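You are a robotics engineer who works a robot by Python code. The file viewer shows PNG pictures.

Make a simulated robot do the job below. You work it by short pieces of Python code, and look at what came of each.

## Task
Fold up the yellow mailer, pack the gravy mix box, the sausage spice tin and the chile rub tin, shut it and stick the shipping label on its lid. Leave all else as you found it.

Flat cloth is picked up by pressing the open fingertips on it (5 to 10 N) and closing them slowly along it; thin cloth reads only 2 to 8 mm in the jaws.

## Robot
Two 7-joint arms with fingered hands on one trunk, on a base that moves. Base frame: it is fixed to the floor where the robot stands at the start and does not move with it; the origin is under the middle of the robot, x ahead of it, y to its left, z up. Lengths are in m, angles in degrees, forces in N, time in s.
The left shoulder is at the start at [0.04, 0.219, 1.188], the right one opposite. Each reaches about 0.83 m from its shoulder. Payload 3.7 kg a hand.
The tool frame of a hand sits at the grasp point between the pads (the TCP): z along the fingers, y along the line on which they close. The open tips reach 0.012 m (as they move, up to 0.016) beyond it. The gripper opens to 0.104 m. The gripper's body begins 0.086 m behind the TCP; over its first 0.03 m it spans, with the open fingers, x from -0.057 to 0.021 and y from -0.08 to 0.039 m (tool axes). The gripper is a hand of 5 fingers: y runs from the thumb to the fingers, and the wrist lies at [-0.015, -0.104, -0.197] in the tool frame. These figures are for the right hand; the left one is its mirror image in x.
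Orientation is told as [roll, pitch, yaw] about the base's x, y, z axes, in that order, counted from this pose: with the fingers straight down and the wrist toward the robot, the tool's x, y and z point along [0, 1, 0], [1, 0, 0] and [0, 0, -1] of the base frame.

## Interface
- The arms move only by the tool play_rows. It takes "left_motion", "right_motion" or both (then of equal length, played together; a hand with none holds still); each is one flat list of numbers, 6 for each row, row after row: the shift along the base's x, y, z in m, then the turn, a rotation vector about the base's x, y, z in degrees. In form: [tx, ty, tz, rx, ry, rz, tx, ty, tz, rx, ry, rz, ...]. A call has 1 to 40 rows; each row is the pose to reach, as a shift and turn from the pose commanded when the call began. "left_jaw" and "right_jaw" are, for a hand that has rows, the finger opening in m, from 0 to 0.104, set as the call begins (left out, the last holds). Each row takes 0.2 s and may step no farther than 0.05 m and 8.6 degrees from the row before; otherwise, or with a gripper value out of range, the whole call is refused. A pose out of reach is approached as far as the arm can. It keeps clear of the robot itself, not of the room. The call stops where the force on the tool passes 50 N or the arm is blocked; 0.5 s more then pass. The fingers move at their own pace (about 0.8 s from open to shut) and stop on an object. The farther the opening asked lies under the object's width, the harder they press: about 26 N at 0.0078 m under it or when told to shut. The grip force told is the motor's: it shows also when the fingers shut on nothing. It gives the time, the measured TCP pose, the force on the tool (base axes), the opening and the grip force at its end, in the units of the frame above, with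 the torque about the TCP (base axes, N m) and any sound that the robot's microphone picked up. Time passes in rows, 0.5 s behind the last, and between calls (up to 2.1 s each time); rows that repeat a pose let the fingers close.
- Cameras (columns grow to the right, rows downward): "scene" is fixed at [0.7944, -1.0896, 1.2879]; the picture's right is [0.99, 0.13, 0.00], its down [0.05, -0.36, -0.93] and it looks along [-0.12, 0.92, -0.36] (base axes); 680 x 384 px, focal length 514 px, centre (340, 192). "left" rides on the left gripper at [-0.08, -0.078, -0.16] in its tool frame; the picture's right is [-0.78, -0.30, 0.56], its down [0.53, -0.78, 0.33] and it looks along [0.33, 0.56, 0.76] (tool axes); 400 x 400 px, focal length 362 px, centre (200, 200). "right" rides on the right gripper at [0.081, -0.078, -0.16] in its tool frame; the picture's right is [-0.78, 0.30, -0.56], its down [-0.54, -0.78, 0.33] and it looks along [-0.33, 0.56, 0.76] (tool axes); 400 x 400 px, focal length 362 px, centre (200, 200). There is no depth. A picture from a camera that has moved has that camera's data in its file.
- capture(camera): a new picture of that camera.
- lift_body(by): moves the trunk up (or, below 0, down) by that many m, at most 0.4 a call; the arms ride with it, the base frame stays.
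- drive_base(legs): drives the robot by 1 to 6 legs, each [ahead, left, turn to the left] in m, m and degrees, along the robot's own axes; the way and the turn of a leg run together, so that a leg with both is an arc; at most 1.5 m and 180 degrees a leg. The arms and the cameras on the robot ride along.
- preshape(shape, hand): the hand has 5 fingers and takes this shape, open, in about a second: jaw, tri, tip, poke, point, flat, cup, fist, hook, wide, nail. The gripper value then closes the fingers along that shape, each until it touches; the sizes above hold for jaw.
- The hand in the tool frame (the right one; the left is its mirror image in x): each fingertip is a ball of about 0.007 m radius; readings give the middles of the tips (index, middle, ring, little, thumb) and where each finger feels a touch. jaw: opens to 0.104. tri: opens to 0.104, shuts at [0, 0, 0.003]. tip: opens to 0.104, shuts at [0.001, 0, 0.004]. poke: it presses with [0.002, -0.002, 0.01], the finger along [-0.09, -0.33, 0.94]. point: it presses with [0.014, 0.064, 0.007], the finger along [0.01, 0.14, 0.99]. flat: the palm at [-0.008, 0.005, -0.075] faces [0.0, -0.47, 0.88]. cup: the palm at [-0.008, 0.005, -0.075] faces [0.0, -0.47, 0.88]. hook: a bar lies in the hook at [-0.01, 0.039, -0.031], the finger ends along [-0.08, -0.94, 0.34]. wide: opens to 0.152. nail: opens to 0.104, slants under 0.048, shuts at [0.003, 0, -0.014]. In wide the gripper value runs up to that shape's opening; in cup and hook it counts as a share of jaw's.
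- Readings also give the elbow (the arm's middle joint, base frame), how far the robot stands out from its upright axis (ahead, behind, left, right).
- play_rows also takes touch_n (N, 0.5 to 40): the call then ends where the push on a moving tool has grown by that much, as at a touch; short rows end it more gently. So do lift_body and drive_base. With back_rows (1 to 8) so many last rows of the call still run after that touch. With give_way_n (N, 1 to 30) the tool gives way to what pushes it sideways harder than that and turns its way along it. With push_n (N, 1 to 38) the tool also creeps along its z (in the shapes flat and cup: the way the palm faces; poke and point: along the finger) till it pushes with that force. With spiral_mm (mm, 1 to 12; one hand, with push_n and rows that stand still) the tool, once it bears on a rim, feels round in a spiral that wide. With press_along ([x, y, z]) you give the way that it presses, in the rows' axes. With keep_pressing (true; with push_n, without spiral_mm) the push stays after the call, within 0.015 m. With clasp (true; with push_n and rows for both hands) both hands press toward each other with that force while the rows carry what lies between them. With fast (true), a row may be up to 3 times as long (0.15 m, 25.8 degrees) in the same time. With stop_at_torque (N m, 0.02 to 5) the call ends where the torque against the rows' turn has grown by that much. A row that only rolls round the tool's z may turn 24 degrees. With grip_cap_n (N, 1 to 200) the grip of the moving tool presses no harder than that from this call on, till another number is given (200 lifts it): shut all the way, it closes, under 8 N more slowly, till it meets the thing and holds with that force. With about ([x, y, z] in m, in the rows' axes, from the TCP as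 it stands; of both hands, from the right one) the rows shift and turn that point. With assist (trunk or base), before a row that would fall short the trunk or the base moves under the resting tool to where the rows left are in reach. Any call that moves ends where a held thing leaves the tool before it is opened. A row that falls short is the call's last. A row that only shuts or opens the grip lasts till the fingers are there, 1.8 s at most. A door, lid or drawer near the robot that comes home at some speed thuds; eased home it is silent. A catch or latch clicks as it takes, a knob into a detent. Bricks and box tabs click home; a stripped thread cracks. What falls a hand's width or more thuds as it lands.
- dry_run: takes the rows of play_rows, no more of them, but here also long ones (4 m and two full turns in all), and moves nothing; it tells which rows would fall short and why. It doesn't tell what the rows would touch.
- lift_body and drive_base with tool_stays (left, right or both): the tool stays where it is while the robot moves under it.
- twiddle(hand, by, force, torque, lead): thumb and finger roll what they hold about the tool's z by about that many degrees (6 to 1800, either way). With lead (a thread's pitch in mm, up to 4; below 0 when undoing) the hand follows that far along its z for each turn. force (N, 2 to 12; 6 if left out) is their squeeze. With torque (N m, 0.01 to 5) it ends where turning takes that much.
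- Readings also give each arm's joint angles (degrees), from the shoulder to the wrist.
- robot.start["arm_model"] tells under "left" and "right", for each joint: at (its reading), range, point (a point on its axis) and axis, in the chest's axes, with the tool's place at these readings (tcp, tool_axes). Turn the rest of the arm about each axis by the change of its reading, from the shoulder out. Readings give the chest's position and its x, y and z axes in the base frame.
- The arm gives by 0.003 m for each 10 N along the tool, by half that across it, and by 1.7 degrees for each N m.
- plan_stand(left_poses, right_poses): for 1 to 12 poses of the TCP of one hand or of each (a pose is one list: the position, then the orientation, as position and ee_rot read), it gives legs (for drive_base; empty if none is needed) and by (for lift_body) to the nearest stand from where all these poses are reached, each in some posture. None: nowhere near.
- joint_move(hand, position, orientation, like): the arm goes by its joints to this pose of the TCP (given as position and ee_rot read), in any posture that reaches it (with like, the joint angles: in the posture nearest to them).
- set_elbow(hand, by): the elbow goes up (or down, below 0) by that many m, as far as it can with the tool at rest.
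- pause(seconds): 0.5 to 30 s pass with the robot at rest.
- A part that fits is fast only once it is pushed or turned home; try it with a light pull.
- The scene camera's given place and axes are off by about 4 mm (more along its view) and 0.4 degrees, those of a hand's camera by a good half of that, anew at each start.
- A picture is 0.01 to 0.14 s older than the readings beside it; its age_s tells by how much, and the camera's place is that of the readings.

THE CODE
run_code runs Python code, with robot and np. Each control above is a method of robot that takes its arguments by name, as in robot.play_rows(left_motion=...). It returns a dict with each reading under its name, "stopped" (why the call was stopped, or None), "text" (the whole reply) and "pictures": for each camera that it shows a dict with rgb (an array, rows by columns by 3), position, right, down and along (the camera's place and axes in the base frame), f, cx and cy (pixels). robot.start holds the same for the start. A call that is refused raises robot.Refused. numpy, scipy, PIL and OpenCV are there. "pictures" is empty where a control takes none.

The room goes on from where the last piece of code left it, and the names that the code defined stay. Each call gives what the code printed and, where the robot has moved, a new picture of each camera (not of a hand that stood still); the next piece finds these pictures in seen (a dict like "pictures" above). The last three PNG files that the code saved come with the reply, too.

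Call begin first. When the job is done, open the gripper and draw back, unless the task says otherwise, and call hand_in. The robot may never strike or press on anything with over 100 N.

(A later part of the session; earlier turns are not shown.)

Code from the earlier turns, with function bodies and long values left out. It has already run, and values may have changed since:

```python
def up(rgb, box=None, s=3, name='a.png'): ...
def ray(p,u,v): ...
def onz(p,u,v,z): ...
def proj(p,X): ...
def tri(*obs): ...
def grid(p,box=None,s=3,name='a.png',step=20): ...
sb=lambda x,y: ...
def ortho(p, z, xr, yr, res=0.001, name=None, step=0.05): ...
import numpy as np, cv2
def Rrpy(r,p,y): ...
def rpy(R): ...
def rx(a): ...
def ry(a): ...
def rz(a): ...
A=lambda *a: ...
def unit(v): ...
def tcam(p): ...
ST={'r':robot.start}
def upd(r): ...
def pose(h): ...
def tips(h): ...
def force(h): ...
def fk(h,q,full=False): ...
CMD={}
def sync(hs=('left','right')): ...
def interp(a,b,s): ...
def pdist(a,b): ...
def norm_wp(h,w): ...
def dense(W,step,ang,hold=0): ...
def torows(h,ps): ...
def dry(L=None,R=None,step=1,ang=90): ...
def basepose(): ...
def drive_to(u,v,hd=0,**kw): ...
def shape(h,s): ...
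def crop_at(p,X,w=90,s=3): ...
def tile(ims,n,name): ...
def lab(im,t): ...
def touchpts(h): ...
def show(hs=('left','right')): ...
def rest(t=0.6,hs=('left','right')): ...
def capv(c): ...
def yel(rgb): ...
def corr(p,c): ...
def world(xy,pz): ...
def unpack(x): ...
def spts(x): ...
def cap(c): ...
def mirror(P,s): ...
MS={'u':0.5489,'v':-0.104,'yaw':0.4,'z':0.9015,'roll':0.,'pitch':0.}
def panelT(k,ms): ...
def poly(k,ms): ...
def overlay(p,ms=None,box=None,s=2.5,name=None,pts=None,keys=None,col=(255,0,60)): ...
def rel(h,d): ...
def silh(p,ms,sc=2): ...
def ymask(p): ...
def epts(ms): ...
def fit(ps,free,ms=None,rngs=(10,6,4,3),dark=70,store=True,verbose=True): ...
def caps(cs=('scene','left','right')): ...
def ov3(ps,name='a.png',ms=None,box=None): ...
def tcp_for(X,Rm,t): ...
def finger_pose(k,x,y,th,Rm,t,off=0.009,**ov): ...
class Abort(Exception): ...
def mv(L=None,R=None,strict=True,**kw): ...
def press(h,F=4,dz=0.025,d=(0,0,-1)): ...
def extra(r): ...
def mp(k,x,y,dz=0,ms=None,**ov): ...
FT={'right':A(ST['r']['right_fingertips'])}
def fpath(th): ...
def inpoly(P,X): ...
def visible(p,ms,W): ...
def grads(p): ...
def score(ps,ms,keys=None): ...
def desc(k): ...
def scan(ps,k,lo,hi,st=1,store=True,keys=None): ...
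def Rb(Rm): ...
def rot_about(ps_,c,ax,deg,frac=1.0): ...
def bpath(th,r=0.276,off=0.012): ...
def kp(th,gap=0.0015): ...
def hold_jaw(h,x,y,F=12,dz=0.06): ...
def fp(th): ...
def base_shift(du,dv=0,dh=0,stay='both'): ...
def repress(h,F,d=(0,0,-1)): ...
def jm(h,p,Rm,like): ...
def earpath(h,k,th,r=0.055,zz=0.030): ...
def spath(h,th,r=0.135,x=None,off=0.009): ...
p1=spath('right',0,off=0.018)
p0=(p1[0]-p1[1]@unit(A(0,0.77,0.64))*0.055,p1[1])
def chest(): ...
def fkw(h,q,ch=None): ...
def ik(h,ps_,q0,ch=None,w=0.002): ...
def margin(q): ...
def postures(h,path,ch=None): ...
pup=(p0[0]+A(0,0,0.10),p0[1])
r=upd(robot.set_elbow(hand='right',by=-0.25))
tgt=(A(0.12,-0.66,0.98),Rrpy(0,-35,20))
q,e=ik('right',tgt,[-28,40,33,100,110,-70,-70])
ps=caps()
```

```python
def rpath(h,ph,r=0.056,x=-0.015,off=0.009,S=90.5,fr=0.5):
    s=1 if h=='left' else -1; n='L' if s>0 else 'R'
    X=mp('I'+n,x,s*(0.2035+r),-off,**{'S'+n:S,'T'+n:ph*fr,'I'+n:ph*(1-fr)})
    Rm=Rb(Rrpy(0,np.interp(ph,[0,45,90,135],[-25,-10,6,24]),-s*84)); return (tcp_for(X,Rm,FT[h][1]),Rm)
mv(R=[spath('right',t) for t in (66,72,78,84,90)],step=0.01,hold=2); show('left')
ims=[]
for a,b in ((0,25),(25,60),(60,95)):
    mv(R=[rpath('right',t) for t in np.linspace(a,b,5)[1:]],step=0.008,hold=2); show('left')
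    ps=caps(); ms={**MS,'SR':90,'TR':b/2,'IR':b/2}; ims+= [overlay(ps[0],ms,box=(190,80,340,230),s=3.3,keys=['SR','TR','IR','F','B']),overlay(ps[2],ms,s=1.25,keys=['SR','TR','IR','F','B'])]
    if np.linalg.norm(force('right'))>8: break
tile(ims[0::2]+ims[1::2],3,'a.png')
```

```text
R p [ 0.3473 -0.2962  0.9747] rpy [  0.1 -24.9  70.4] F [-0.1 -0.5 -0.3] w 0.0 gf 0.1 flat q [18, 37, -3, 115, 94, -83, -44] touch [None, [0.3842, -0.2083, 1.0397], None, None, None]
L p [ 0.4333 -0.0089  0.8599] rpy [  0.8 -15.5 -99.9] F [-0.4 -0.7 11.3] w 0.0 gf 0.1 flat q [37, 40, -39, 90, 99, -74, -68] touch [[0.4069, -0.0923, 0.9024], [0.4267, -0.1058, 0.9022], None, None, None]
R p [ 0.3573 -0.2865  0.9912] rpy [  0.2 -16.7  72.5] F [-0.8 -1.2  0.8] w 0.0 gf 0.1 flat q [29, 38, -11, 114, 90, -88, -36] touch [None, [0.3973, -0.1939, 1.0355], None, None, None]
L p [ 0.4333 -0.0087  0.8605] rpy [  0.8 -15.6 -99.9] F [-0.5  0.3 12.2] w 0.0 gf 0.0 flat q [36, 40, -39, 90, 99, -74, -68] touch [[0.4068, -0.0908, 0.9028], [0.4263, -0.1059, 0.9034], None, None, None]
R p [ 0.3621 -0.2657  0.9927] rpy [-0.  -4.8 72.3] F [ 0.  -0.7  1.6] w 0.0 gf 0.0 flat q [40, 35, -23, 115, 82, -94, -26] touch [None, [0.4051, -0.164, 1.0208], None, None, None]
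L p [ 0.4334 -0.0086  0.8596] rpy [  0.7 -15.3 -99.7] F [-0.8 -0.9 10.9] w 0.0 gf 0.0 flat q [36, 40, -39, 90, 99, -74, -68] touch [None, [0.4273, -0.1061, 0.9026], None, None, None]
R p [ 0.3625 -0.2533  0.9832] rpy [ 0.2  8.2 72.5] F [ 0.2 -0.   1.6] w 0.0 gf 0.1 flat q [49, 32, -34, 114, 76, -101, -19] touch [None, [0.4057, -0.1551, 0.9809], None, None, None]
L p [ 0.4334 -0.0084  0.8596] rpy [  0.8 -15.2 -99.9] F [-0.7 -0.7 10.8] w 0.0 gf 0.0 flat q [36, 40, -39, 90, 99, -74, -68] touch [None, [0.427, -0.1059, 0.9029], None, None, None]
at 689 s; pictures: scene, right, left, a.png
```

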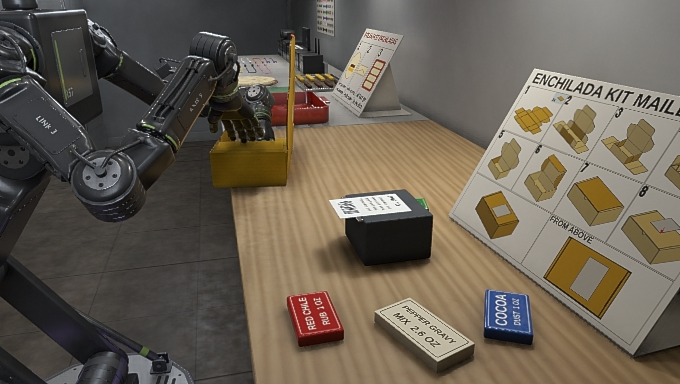

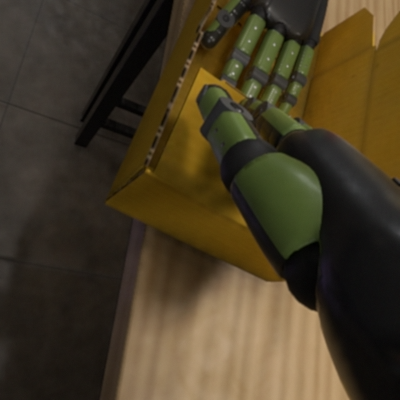

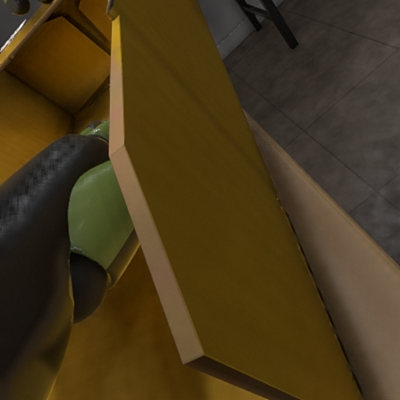

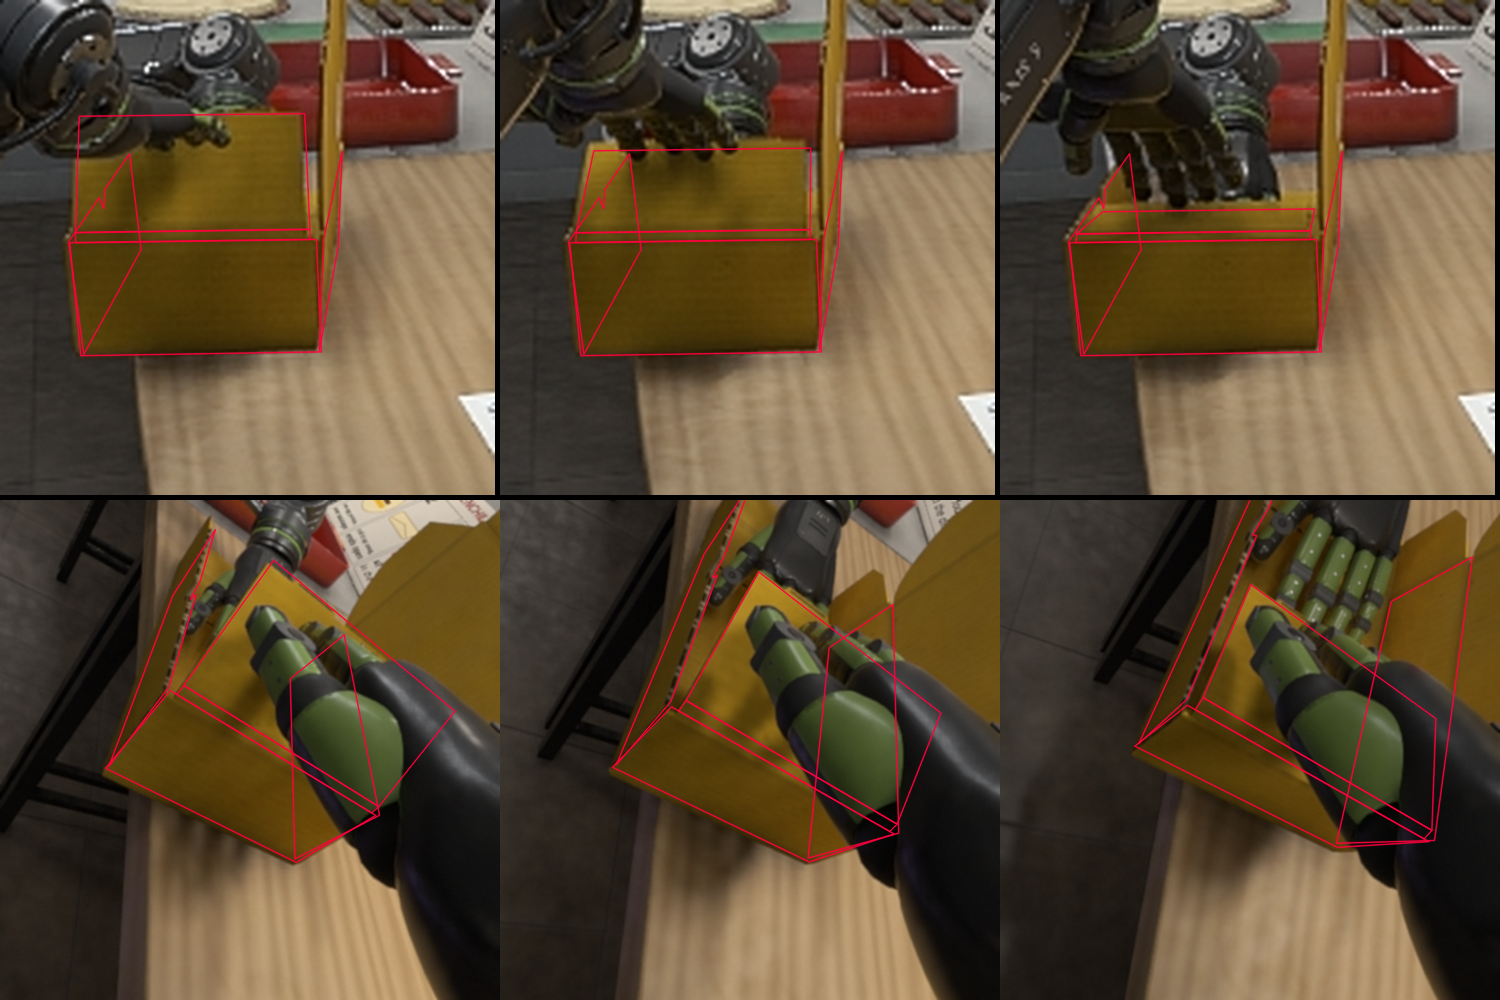

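```python
mv(R=[rpath('right',80),rpath('right',65),rpath('right',55,S=80),rpath('right',50,S=68),rpath('right',40,S=55)],step=0.01,hold=2)
ps=caps(); MS.update(SR=64,TR=28,IR=28); 
scan(ps,'SR',50,85,keys=['SR'])
def scan2(ps,n,lo,hi):
    xs=np.arange(lo,hi+1); sc=[score(ps,{**MS,'T'+n:x/2,'I'+n:x/2},['T'+n,'I'+n]) for x in xs]; b=xs[np.argmax(sc)]; MS['T'+n]=MS['I'+n]=float(b/2); print('phi',b,round(max(sc),1),round(np.median(sc),1))
scan2(ps,'R',20,90); ov3(ps,box=(150,60,450,240))
```

```text
R p [ 0.343  -0.3577  0.9856] rpy [  0.1 -11.5  72.4] F [-0.4 -0.2  0.2] w 0.0 gf 0.1 flat q [28, 48, -8, 111, 97, -90, -42] touch None
scan SR [(67.0, 12.8), (69.0, 12.7), (63.0, 12.3), (84.0, 12.3)] med 11.1
phi 57 15.4 13.9
at 692 s; pictures: scene, right, a.png
```

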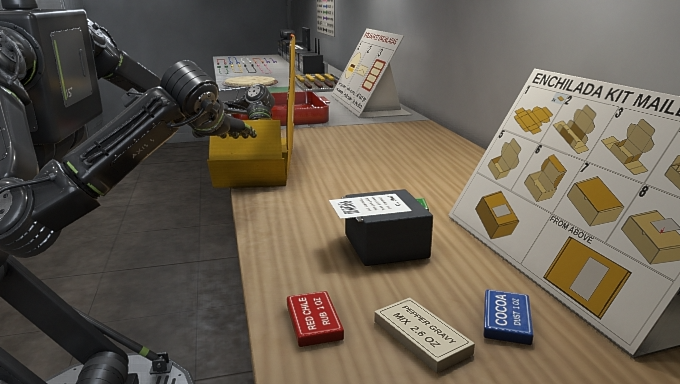

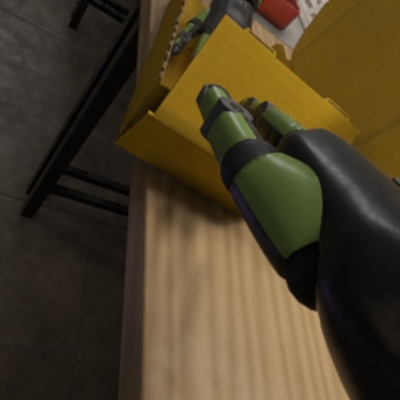

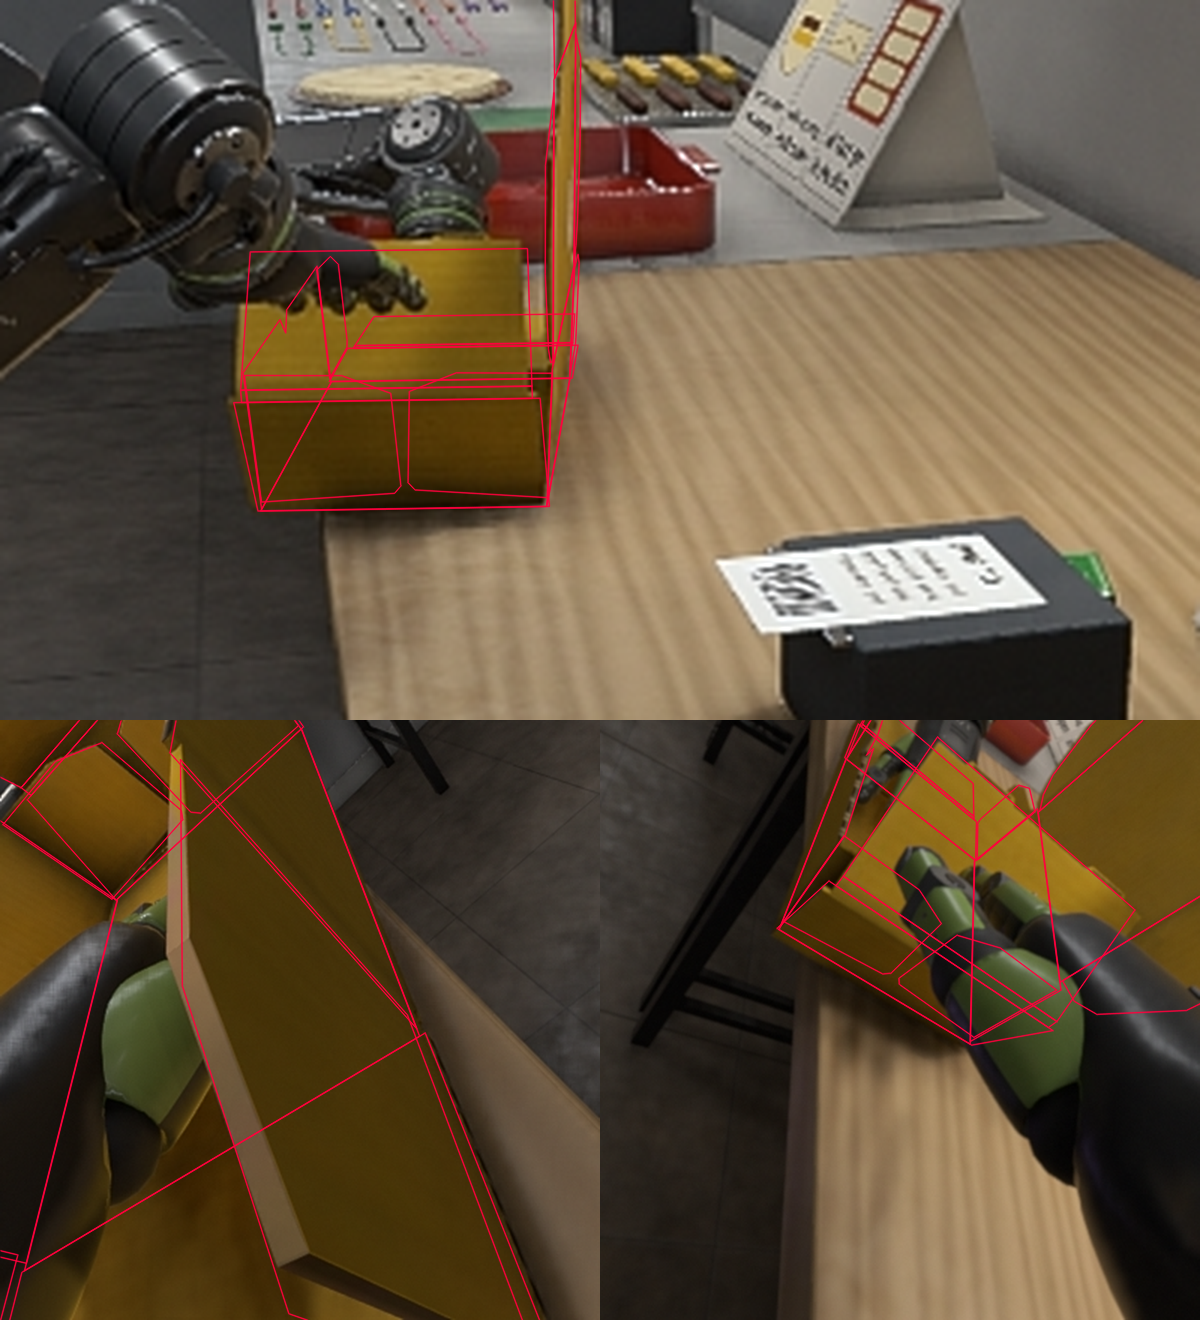

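```python
def jawpose(h,ph,S=90.3,x=-0.012,off=0.009,free=False,r=None,tg=0.0,zt=None):
    s=1 if h=='left' else -1; n='L' if s>0 else 'R'
    r=np.interp(ph,[90,135,180],[0.054,0.05,0.042]) if r is None else r
    ms0={**MS,'u':0,'v':0,'yaw':0,'z':0,'S'+n:S,'T'+n:ph/2,'I'+n:ph/2}
    Fp=mp('I'+n,x,s*(0.2035+r),-off,ms=ms0)
    if free: Tp=Fp+A(0,s*0.069,-0.046)
    else: Tp=A(x,s*(0.1195+0.0088+tg),np.interp(ph,[90,135,180],[0.045,0.042,0.037]) if zt is None else zt)
    d=Fp-Tp; sep=np.linalg.norm(d); pit=-np.degrees(np.arctan2(d[2],abs(d[1])))
    Rm=Rb(Rrpy(0,pit,-s*90)); mid=rz(MS['yaw'])@((Fp+Tp)/2)+A(MS['u'],MS['v'],MS['z'])
    return (mid-Rm@A(0,0,0.003),Rm),float(max(sep-0.015,0))
sync('right'); out=rz(MS['yaw'])@A(0,-1,0)
mv(R=CMD['right'][0]+out*0.05+A(0,0,0.03),quiet=True); shape('right','jaw'); sync('right')
k0,w0=jawpose('right',45,S=60,free=True)
for ph in (90,110,135,160,180): k,w=jawpose('right',ph); print(ph,k[0],rpy(k[1]).round(1),round(w,4))
dry(R=[k0]+[jawpose('right',ph)[0] for ph in (90,135,180)])
mv(R=[(k0[0]+out*0.02,k0[1]),k0],rj=w0,step=0.015,grip_cap_n=15); repress('left',10)
mv(R=[jawpose('right',ph,S=S,free=True)[0] for S,ph in((68,54),(78,57),(88,62),(90.3,75),(90.3,88))],step=0.008,hold=2); print(tips('right'))
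for ph in (100,110,120,128,135):
    k,w=jawpose('right',ph); mv(R=k,rj=w,step=0.004,hold=1)
ps=caps(); MS.update(SR=90,TR=67,IR=67); ov3(ps,box=(150,60,450,240))
```

```text
right jaw []
90 [ 0.3998 -0.1948  0.9719] [  0.  -34.   78.5] 0.0669
110 [ 0.3998 -0.1949  0.9619] [  0.  -22.7  78.5] 0.0572
135 [ 0.399  -0.1991  0.9508] [ 0.  -8.8 78.5] 0.0425
160 [ 0.3973 -0.2071  0.9435] [ 0.   0.7 78.5] 0.0244
180 [ 0.3959 -0.2143  0.9407] [ 0.   3.7 78.5] 0.0095
every row is in reach
right fingertips at the last pose, as now bent (base frame): [[0.43, 0.002, 0.935], [0.446, 0.008, 0.933], [0.463, 0.011, 0.938], [0.479, 0.011, 0.958], [0.446, -0.11, 0.94]]
R p [ 0.3807 -0.2858  1.0094] rpy [  0.  -33.4  78.3] F [ 0.3 -0.6 -0.3] w 0.0713 gf 0.0 jaw q [29, 35, -8, 103, 105, -84, -51] touch None
L p [ 0.4334 -0.0085  0.8599] rpy [  0.8 -15.3 -99.9] F [-0.8  0.1 11.3] w 0.0 gf 0.2 flat q [36, 40, -39, 90, 99, -74, -68] touch [None, [0.4269, -0.1064, 0.9021], None, None, None]
R p [ 0.3988 -0.1963  0.9739] rpy [ -0.  -33.2  78.2] F [-0.1 -3.1  2.2] w 0.0654 gf 3.0 jaw q [29, 26, -18, 104, 93, -76, -49] touch [[0.4005, -0.162, 0.9847], [0.4184, -0.159, 0.986], None, None, [0.3937, -0.2244, 0.9479]]
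[[ 0.4    -0.1626  0.9917]
 [ 0.4176 -0.163   0.992 ]
 [ 0.4315 -0.1729  0.9933]
 [ 0.4464 -0.1814  1.0044]
 [ 0.392  -0.2299  0.9481]]
R p [ 0.3979 -0.1948  0.9666] rpy [  0.  -28.1  78.2] F [-0.1 -3.4  2.5] w 0.061 gf 1.0 jaw q [32, 26, -21, 104, 90, -78, -46] touch [[0.3996, -0.1621, 0.9742], [0.4187, -0.1596, 0.9735], None, None, [0.3925, -0.2224, 0.9453]]
R p [ 0.3996 -0.1948  0.9624] rpy [  0.  -22.5  78.6] F [-0.6 -2.9  1.9] w 0.0575 gf 2.9 jaw q [35, 27, -24, 104, 86, -80, -42] touch [[0.3997, -0.1636, 0.9664], [0.4211, -0.1622, 0.9652], None, None, [0.3939, -0.2227, 0.9449]]
R p [ 0.4005 -0.196   0.9592] rpy [ -0.  -16.9  78.4] F [-2.  -2.7  4.4] w 0.0531 gf 4.6 jaw q [38, 27, -28, 104, 83, -82, -39] touch [[0.3999, -0.1666, 0.9593], None, None, None, [0.3949, -0.2232, 0.9455]]
R p [ 0.3989 -0.1972  0.9537] rpy [ -0.3 -12.6  78.6] F [-1.8 -2.2  2.3] w 0.0488 gf 4.7 jaw q [40, 27, -30, 105, 80, -84, -37] touch [[0.3983, -0.171, 0.9516], None, None, None, [0.3942, -0.224, 0.9435]]
R p [ 0.3998 -0.1976  0.9512] rpy [ 0.1 -8.7 78.5] F [-1.  -2.1  3.3] w 0.0439 gf 7.3 jaw q [42, 26, -32, 104, 78, -86, -35] touch [[0.3988, -0.1726, 0.9467], [0.4173, -0.1742, 0.9451], None, None, [0.3943, -0.2225, 0.9429]]
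at 706 s; pictures: scene, right, a.png
```

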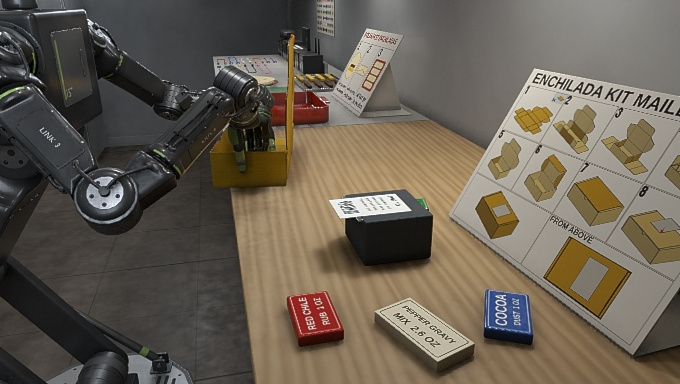

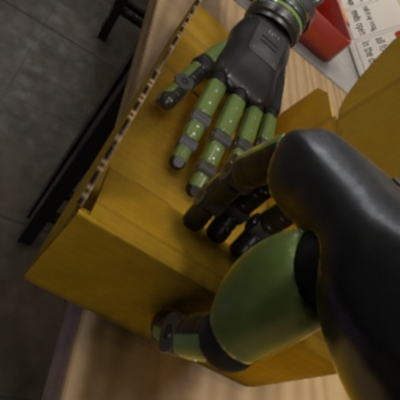

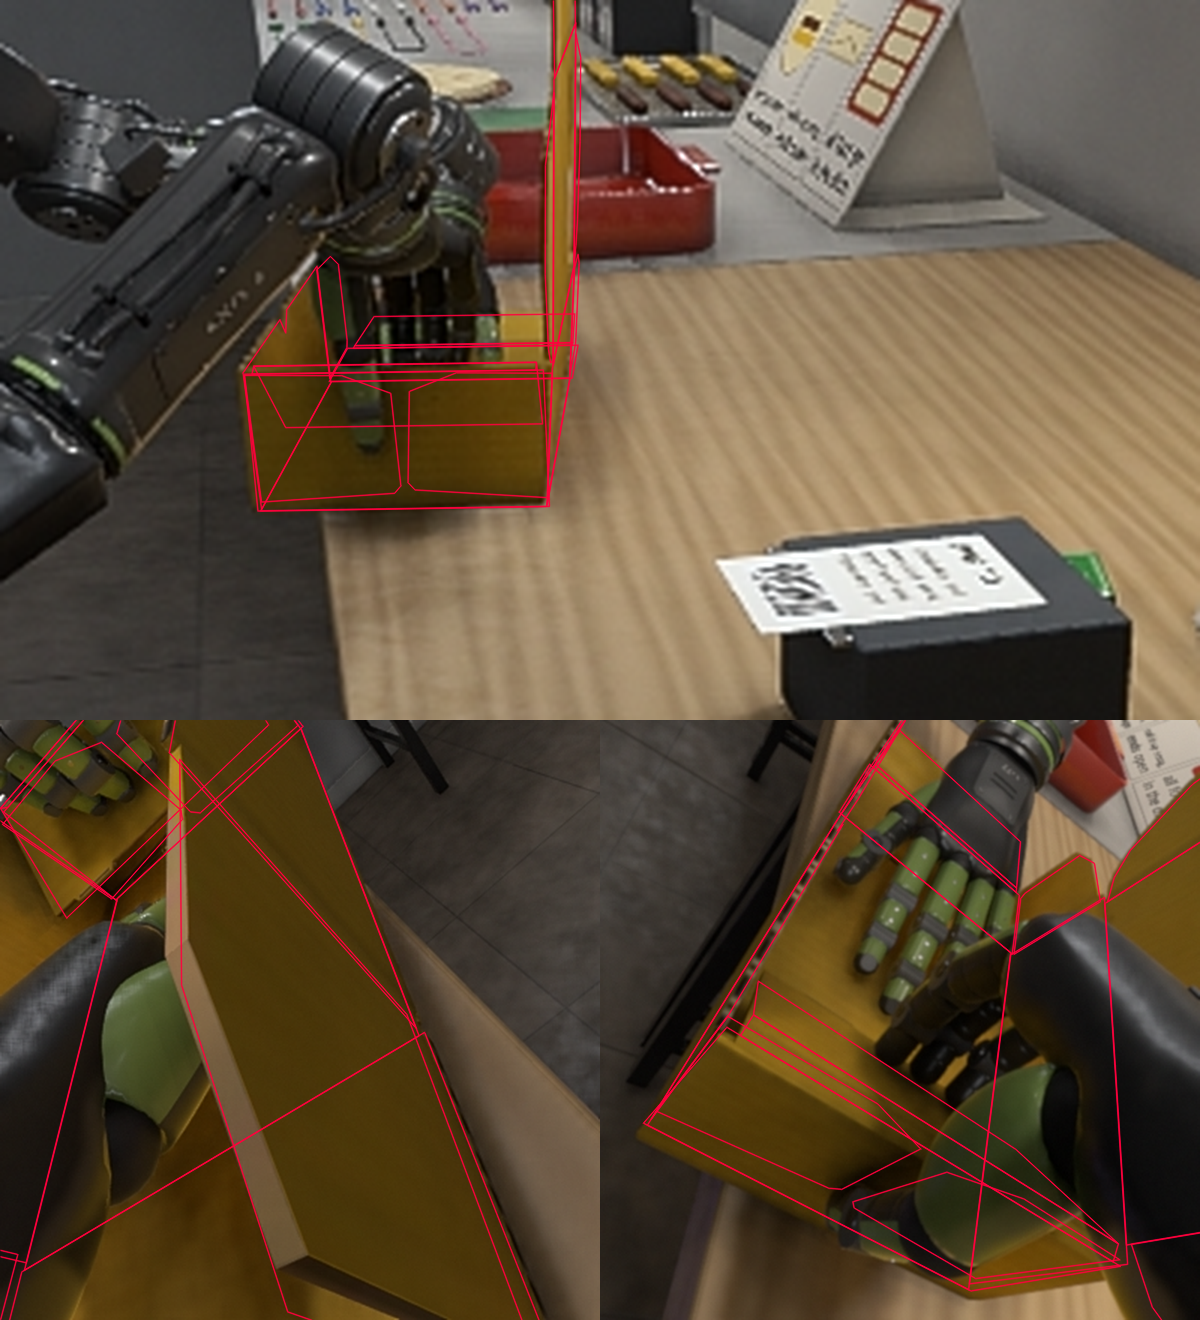

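```python
for ph in (143,151,159,167,174,180):
    k,w=jawpose('right',ph,tg=0.001); print(ph,round(w,4)); r=mv(R=k,rj=w,step=0.004,hold=2)
    if np.linalg.norm(force('right'))>12: break
print(r['text'][-400:])
ps=caps(); MS.update(SR=90,TR=90,IR=90); ov3(ps,box=(150,60,450,240)); up(ps[1]['rgb'],(0,0,140,160),6,'b.png')
```

```text
143 0.0379
R p [ 0.3986 -0.2031  0.949 ] rpy [ 0.  -5.  78.4] F [-1.2 -3.9  2.6] w 0.0346 gf 1.7 jaw q [44, 26, -34, 104, 77, -88, -33] touch [[0.3966, -0.1836, 0.9431], None, None, None, [0.3939, -0.2248, 0.9436]]
151 0.0321
R p [ 0.397  -0.2047  0.9463] rpy [-0.  -1.9 78.3] F [-0.6 -3.8  1.9] w 0.0305 gf 3.8 jaw q [45, 26, -36, 104, 75, -90, -32] touch [[0.3939, -0.1891, 0.9412], None, None, None, [0.3932, -0.2231, 0.9427]]
159 0.0262
R p [ 0.3965 -0.2072  0.9447] rpy [-0.1  0.5 78.1] F [-1.  -6.3  2.6] w 0.0247 gf 3.0 jaw q [46, 26, -37, 104, 74, -92, -31] touch [[0.3934, -0.1972, 0.9401], None, None, None, [0.3929, -0.222, 0.9423]]
167 0.0202
R p [ 0.3962 -0.2098  0.9429] rpy [ 0.2  2.2 78.6] F [ 0.2 -3.2  2.2] w 0.0206 gf 7.0 jaw q [47, 26, -38, 104, 74, -93, -30] touch [[0.3922, -0.199, 0.9378], [0.409, -0.2021, 0.9379], [0.4256, -0.2058, 0.9405], None, [0.3931, -0.2225, 0.9412]]
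174 0.015
R p [ 0.3961 -0.21    0.9431] rpy [ 0.   3.3 78.6] F [ 1.4 -0.2  4.5] w 0.0182 gf 12.3 jaw q [48, 26, -39, 104, 73, -93, -30] touch [[0.392, -0.1995, 0.9369], [0.4082, -0.2032, 0.9364], [0.4248, -0.2065, 0.9408], None, [0.3938, -0.2235, 0.9414]]
180 0.0105
R p [ 0.3957 -0.2108  0.944 ] rpy [ 0.   3.2 78.7] F [2.4 2.  5.2] w 0.0179 gf 15.1 jaw q [47, 26, -38, 104, 74, -93, -30] touch [[0.3911, -0.1999, 0.9383], [0.408, -0.2029, 0.9378], [0.4239, -0.2084, 0.9415], None, [0.3931, -0.2227, 0.9431]]
-38.4, 104.0, 73.5, -93.2, -30.1]
right_elbow: [0.3478, -0.3663, 1.0023]
right joints allow a turn about the tool's z of: [90.0, -160.0]
trunk travel left (down, up): [-0.425, 0.047]
robot x, y, heading: [0.011, -0.0947, 13.8]
stands out: [0.514, 0.327, 0.495, 0.421]
chest position: [0.0075, -0.0909, 1.1871]
chest axes: [[0.9708, 0.2398, -0.0011], [-0.2398, 0.9708, -0.0007], [0.0009, 0.0009, 1.0]]
at 713 s; pictures: scene, right, a.png, b.png
```

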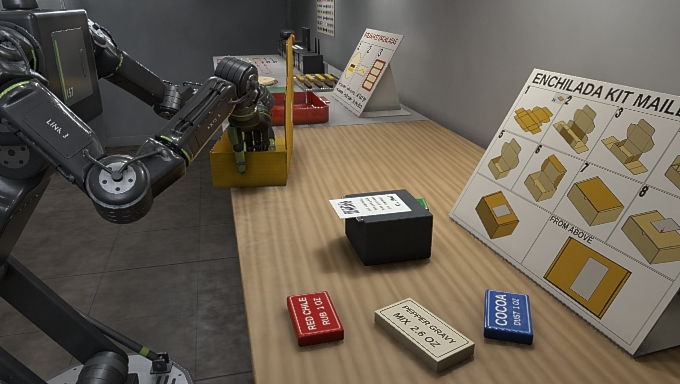

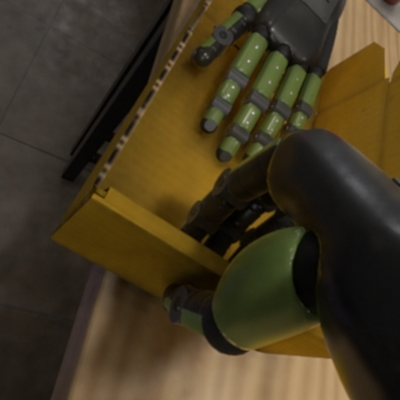

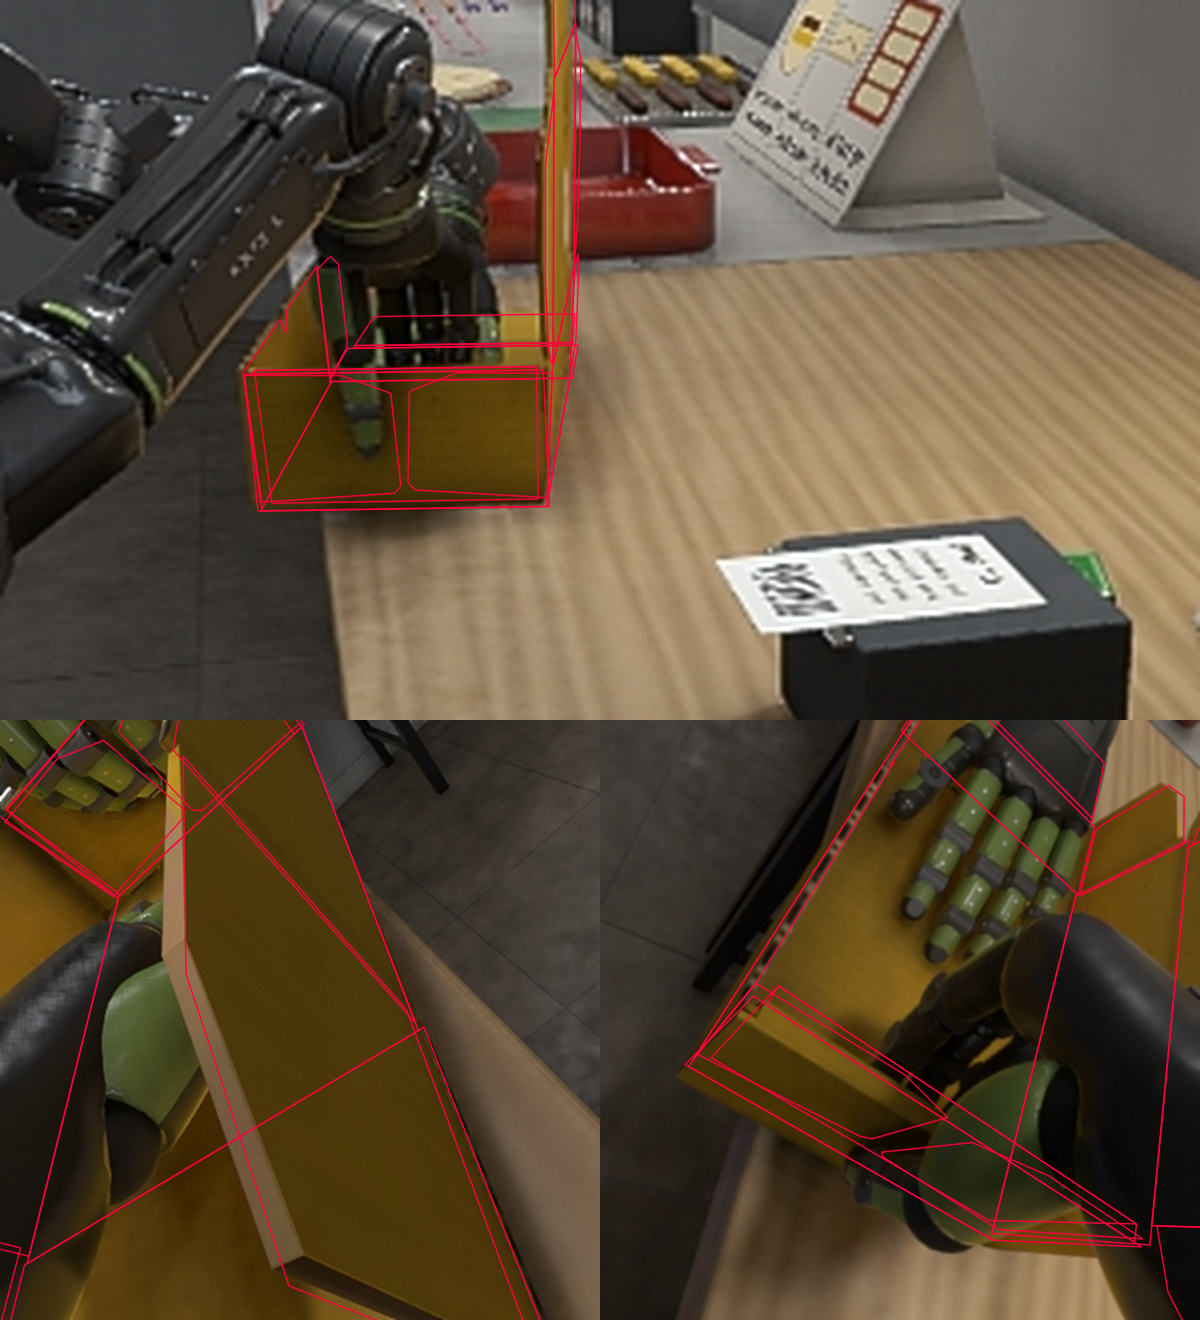

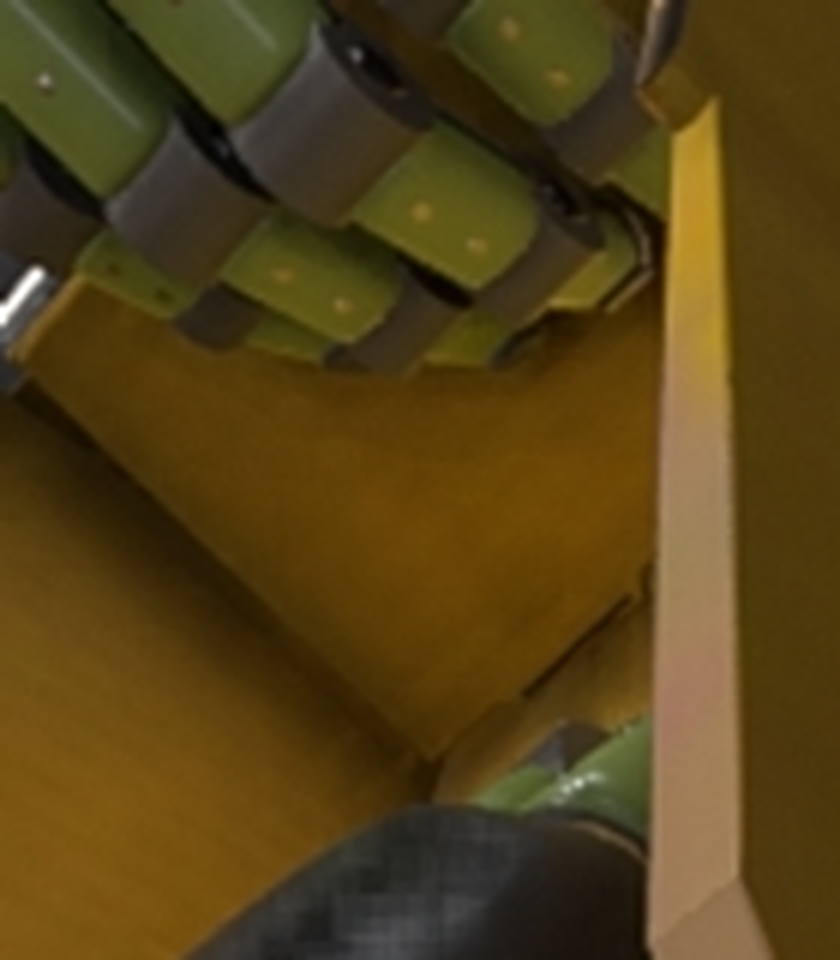

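```python
def sidegrip(h,ymid,zz,pit,x=-0.012):
    s=1 if h=='left' else -1; Rm=Rb(Rrpy(0,pit,-s*90)); return (mp('base',x,s*ymid,zz)-Rm@A(0,0,0.003),Rm)
mv(R=sidegrip('right',0.109,0.038,4),rj=0.026,step=0.004,hold=2)
mv(R=sidegrip('right',0.1085,0.024,10),step=0.004,hold=2)
r=mv(R=sidegrip('right',0.113,0.024,10),rj=0.0,step=0.001,hold=4,grip_cap_n=200); print(extra(r)); show('left')
ps=caps(); ov3(ps,box=(150,60,450,240)); up(ps[1]['rgb'],(0,0,140,160),6,'b.png')
```

```text
R p [ 0.3961 -0.2055  0.9435] rpy [ 0.1  4.  78.7] F [-0.3 -0.8  1.2] w 0.0282 gf 0.1 jaw q [48, 25, -39, 104, 73, -94, -29] touch [[0.3926, -0.191, 0.9357], [0.4094, -0.1956, 0.9363], None, None, [0.393, -0.2222, 0.9427]]
R p [ 0.3975 -0.206   0.9289] rpy [-0.2  9.9 78.5] F [-0.5 -2.   2.9] w 0.0264 gf 4.7 jaw q [50, 23, -44, 102, 69, -96, -28] touch [[0.3935, -0.1932, 0.921], [0.4108, -0.197, 0.9208], [0.427, -0.2012, 0.9245], None, [0.3935, -0.2231, 0.9295]]
R p [ 0.3958 -0.2106  0.9271] rpy [ 0.1 10.  78.5] F [-2.8 -6.4  3.1] w 0.0192 gf 25.6 jaw q [50, 24, -43, 102, 69, -96, -28] touch [[0.3924, -0.2019, 0.9215], [0.4076, -0.2054, 0.923], [0.4253, -0.2093, 0.9253], None, [0.3937, -0.2211, 0.9283]]
[]
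L p [ 0.4332 -0.0097  0.8597] rpy [  0.8 -15.5 -99.6] F [ 0.   1.5 11.5] w 0.0 gf 0.1 flat q [36, 40, -39, 90, 99, -74, -68] touch [None, [0.4282, -0.1062, 0.9027], None, None, None]
at 718 s; pictures: scene, right, a.png, b.png
```

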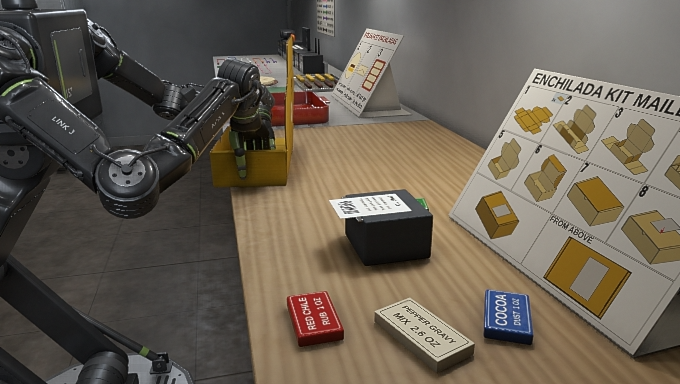

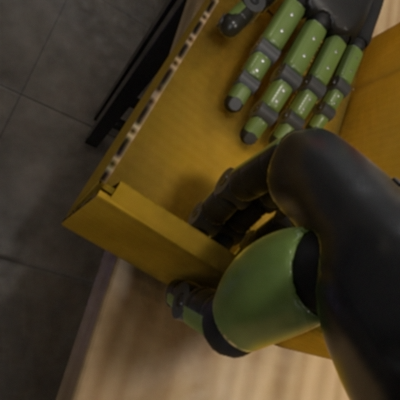

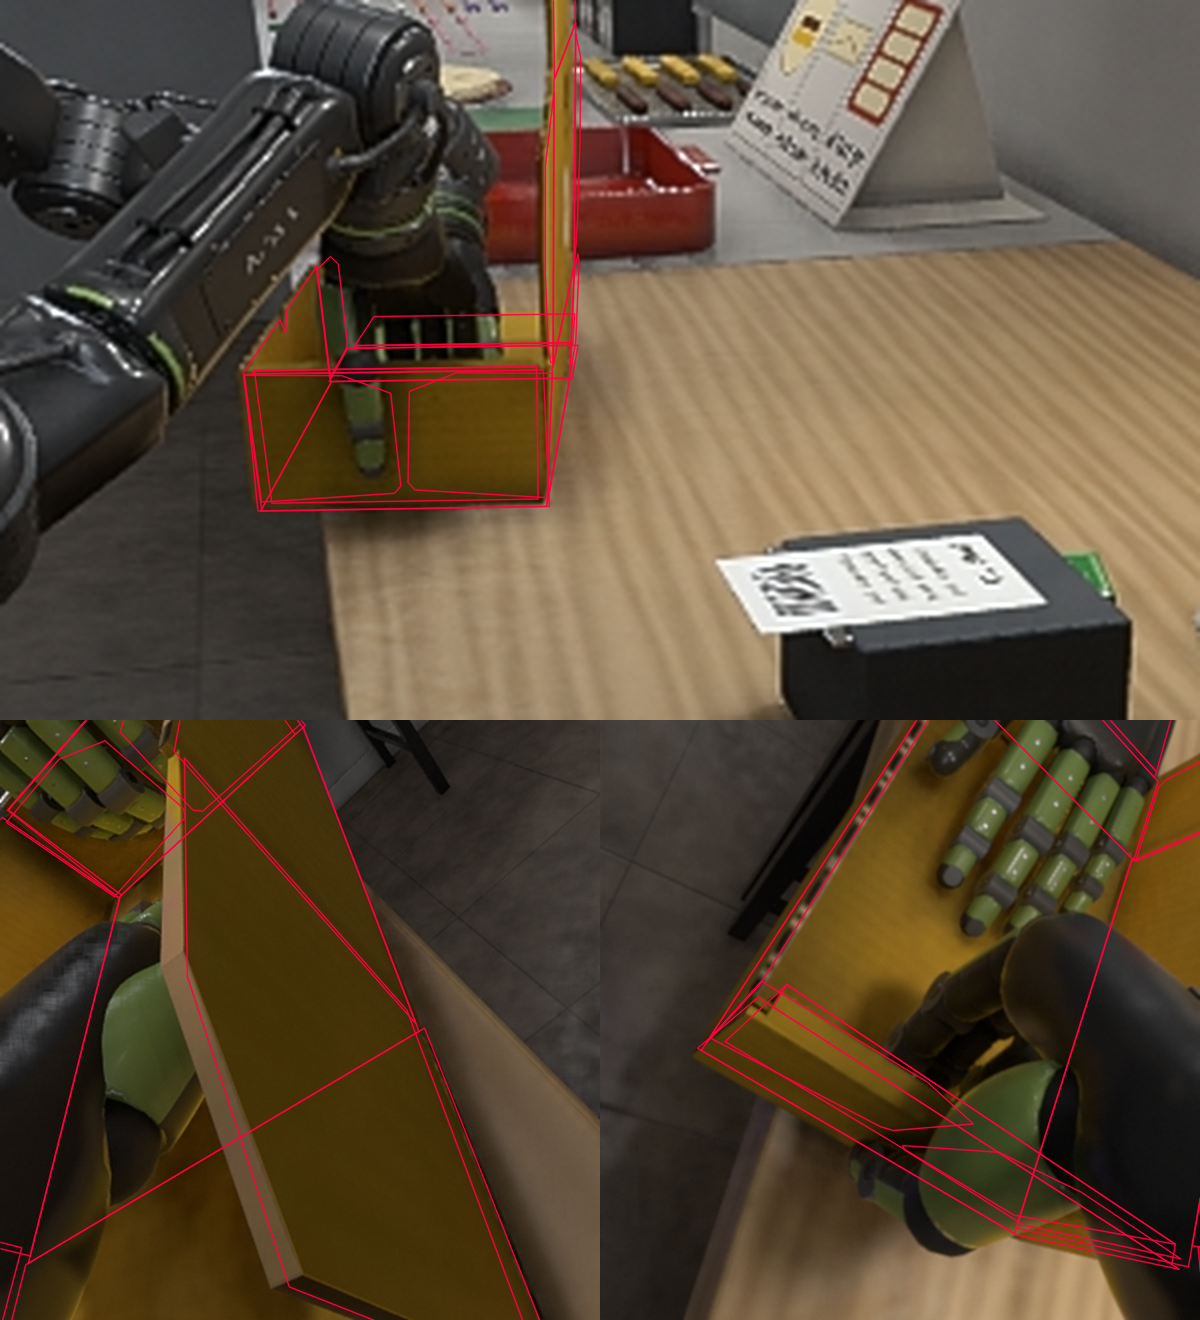

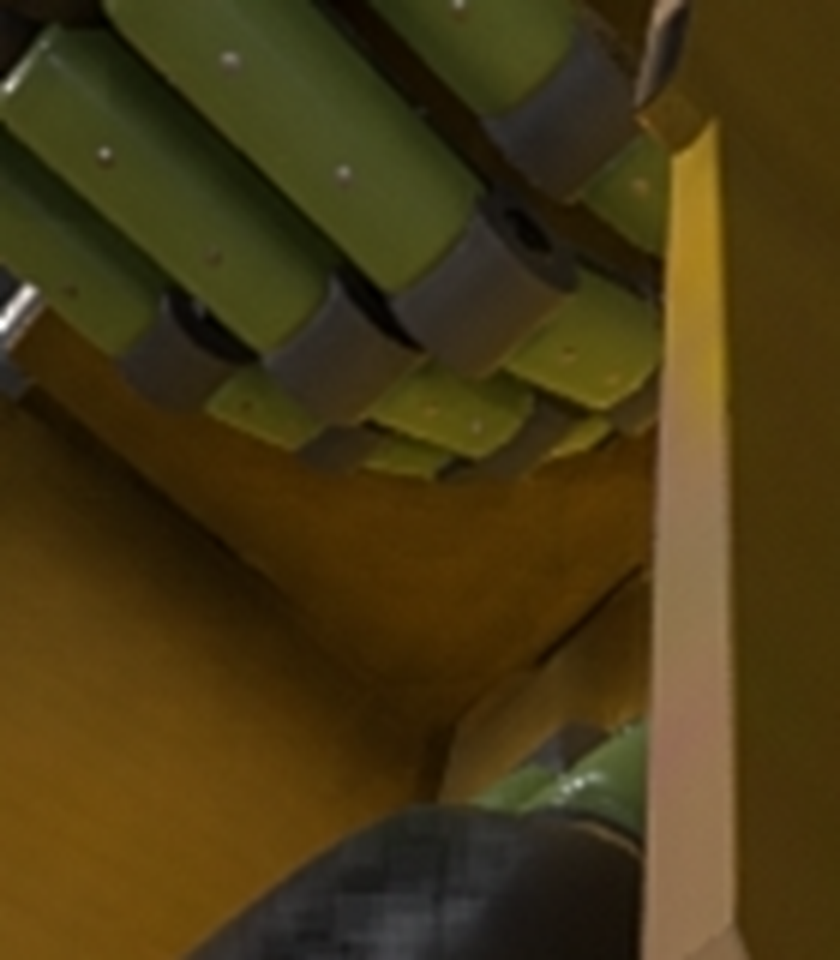

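```python
for y,zz in ((0.115,0.026),(0.117,0.027),(0.119,0.028)):
    r=mv(R=sidegrip('right',y,zz,10),step=0.001,hold=3)
    if ST['r']['right_gripper_width']<0.012: break
show('left')
ps=caps(); ov3(ps,box=(150,60,450,240)); up(ps[1]['rgb'],(0,0,140,160),6,'b.png')
```

```text
NOTE ['heard: click, click']
R p [ 0.3964 -0.213   0.929 ] rpy [ 0.  10.  78.4] F [-0.5 -5.2  0.2] w 0.0097 gf 26.2 jaw q [50, 24, -43, 103, 70, -96, -28] touch [[0.3913, -0.2084, 0.9252], [0.4085, -0.2111, 0.9251], [0.4227, -0.2156, 0.9281], None, [0.3954, -0.218, 0.9286]]
L p [ 0.4339 -0.0084  0.8604] rpy [  0.6 -15.6 -99.7] F [-0.1  2.2 11.5] w 0.0 gf 0.1 flat q [36, 41, -39, 90, 99, -74, -68] touch [None, [0.4268, -0.1061, 0.9035], None, None, None]
at 719 s; pictures: scene, right, a.png, b.png
```

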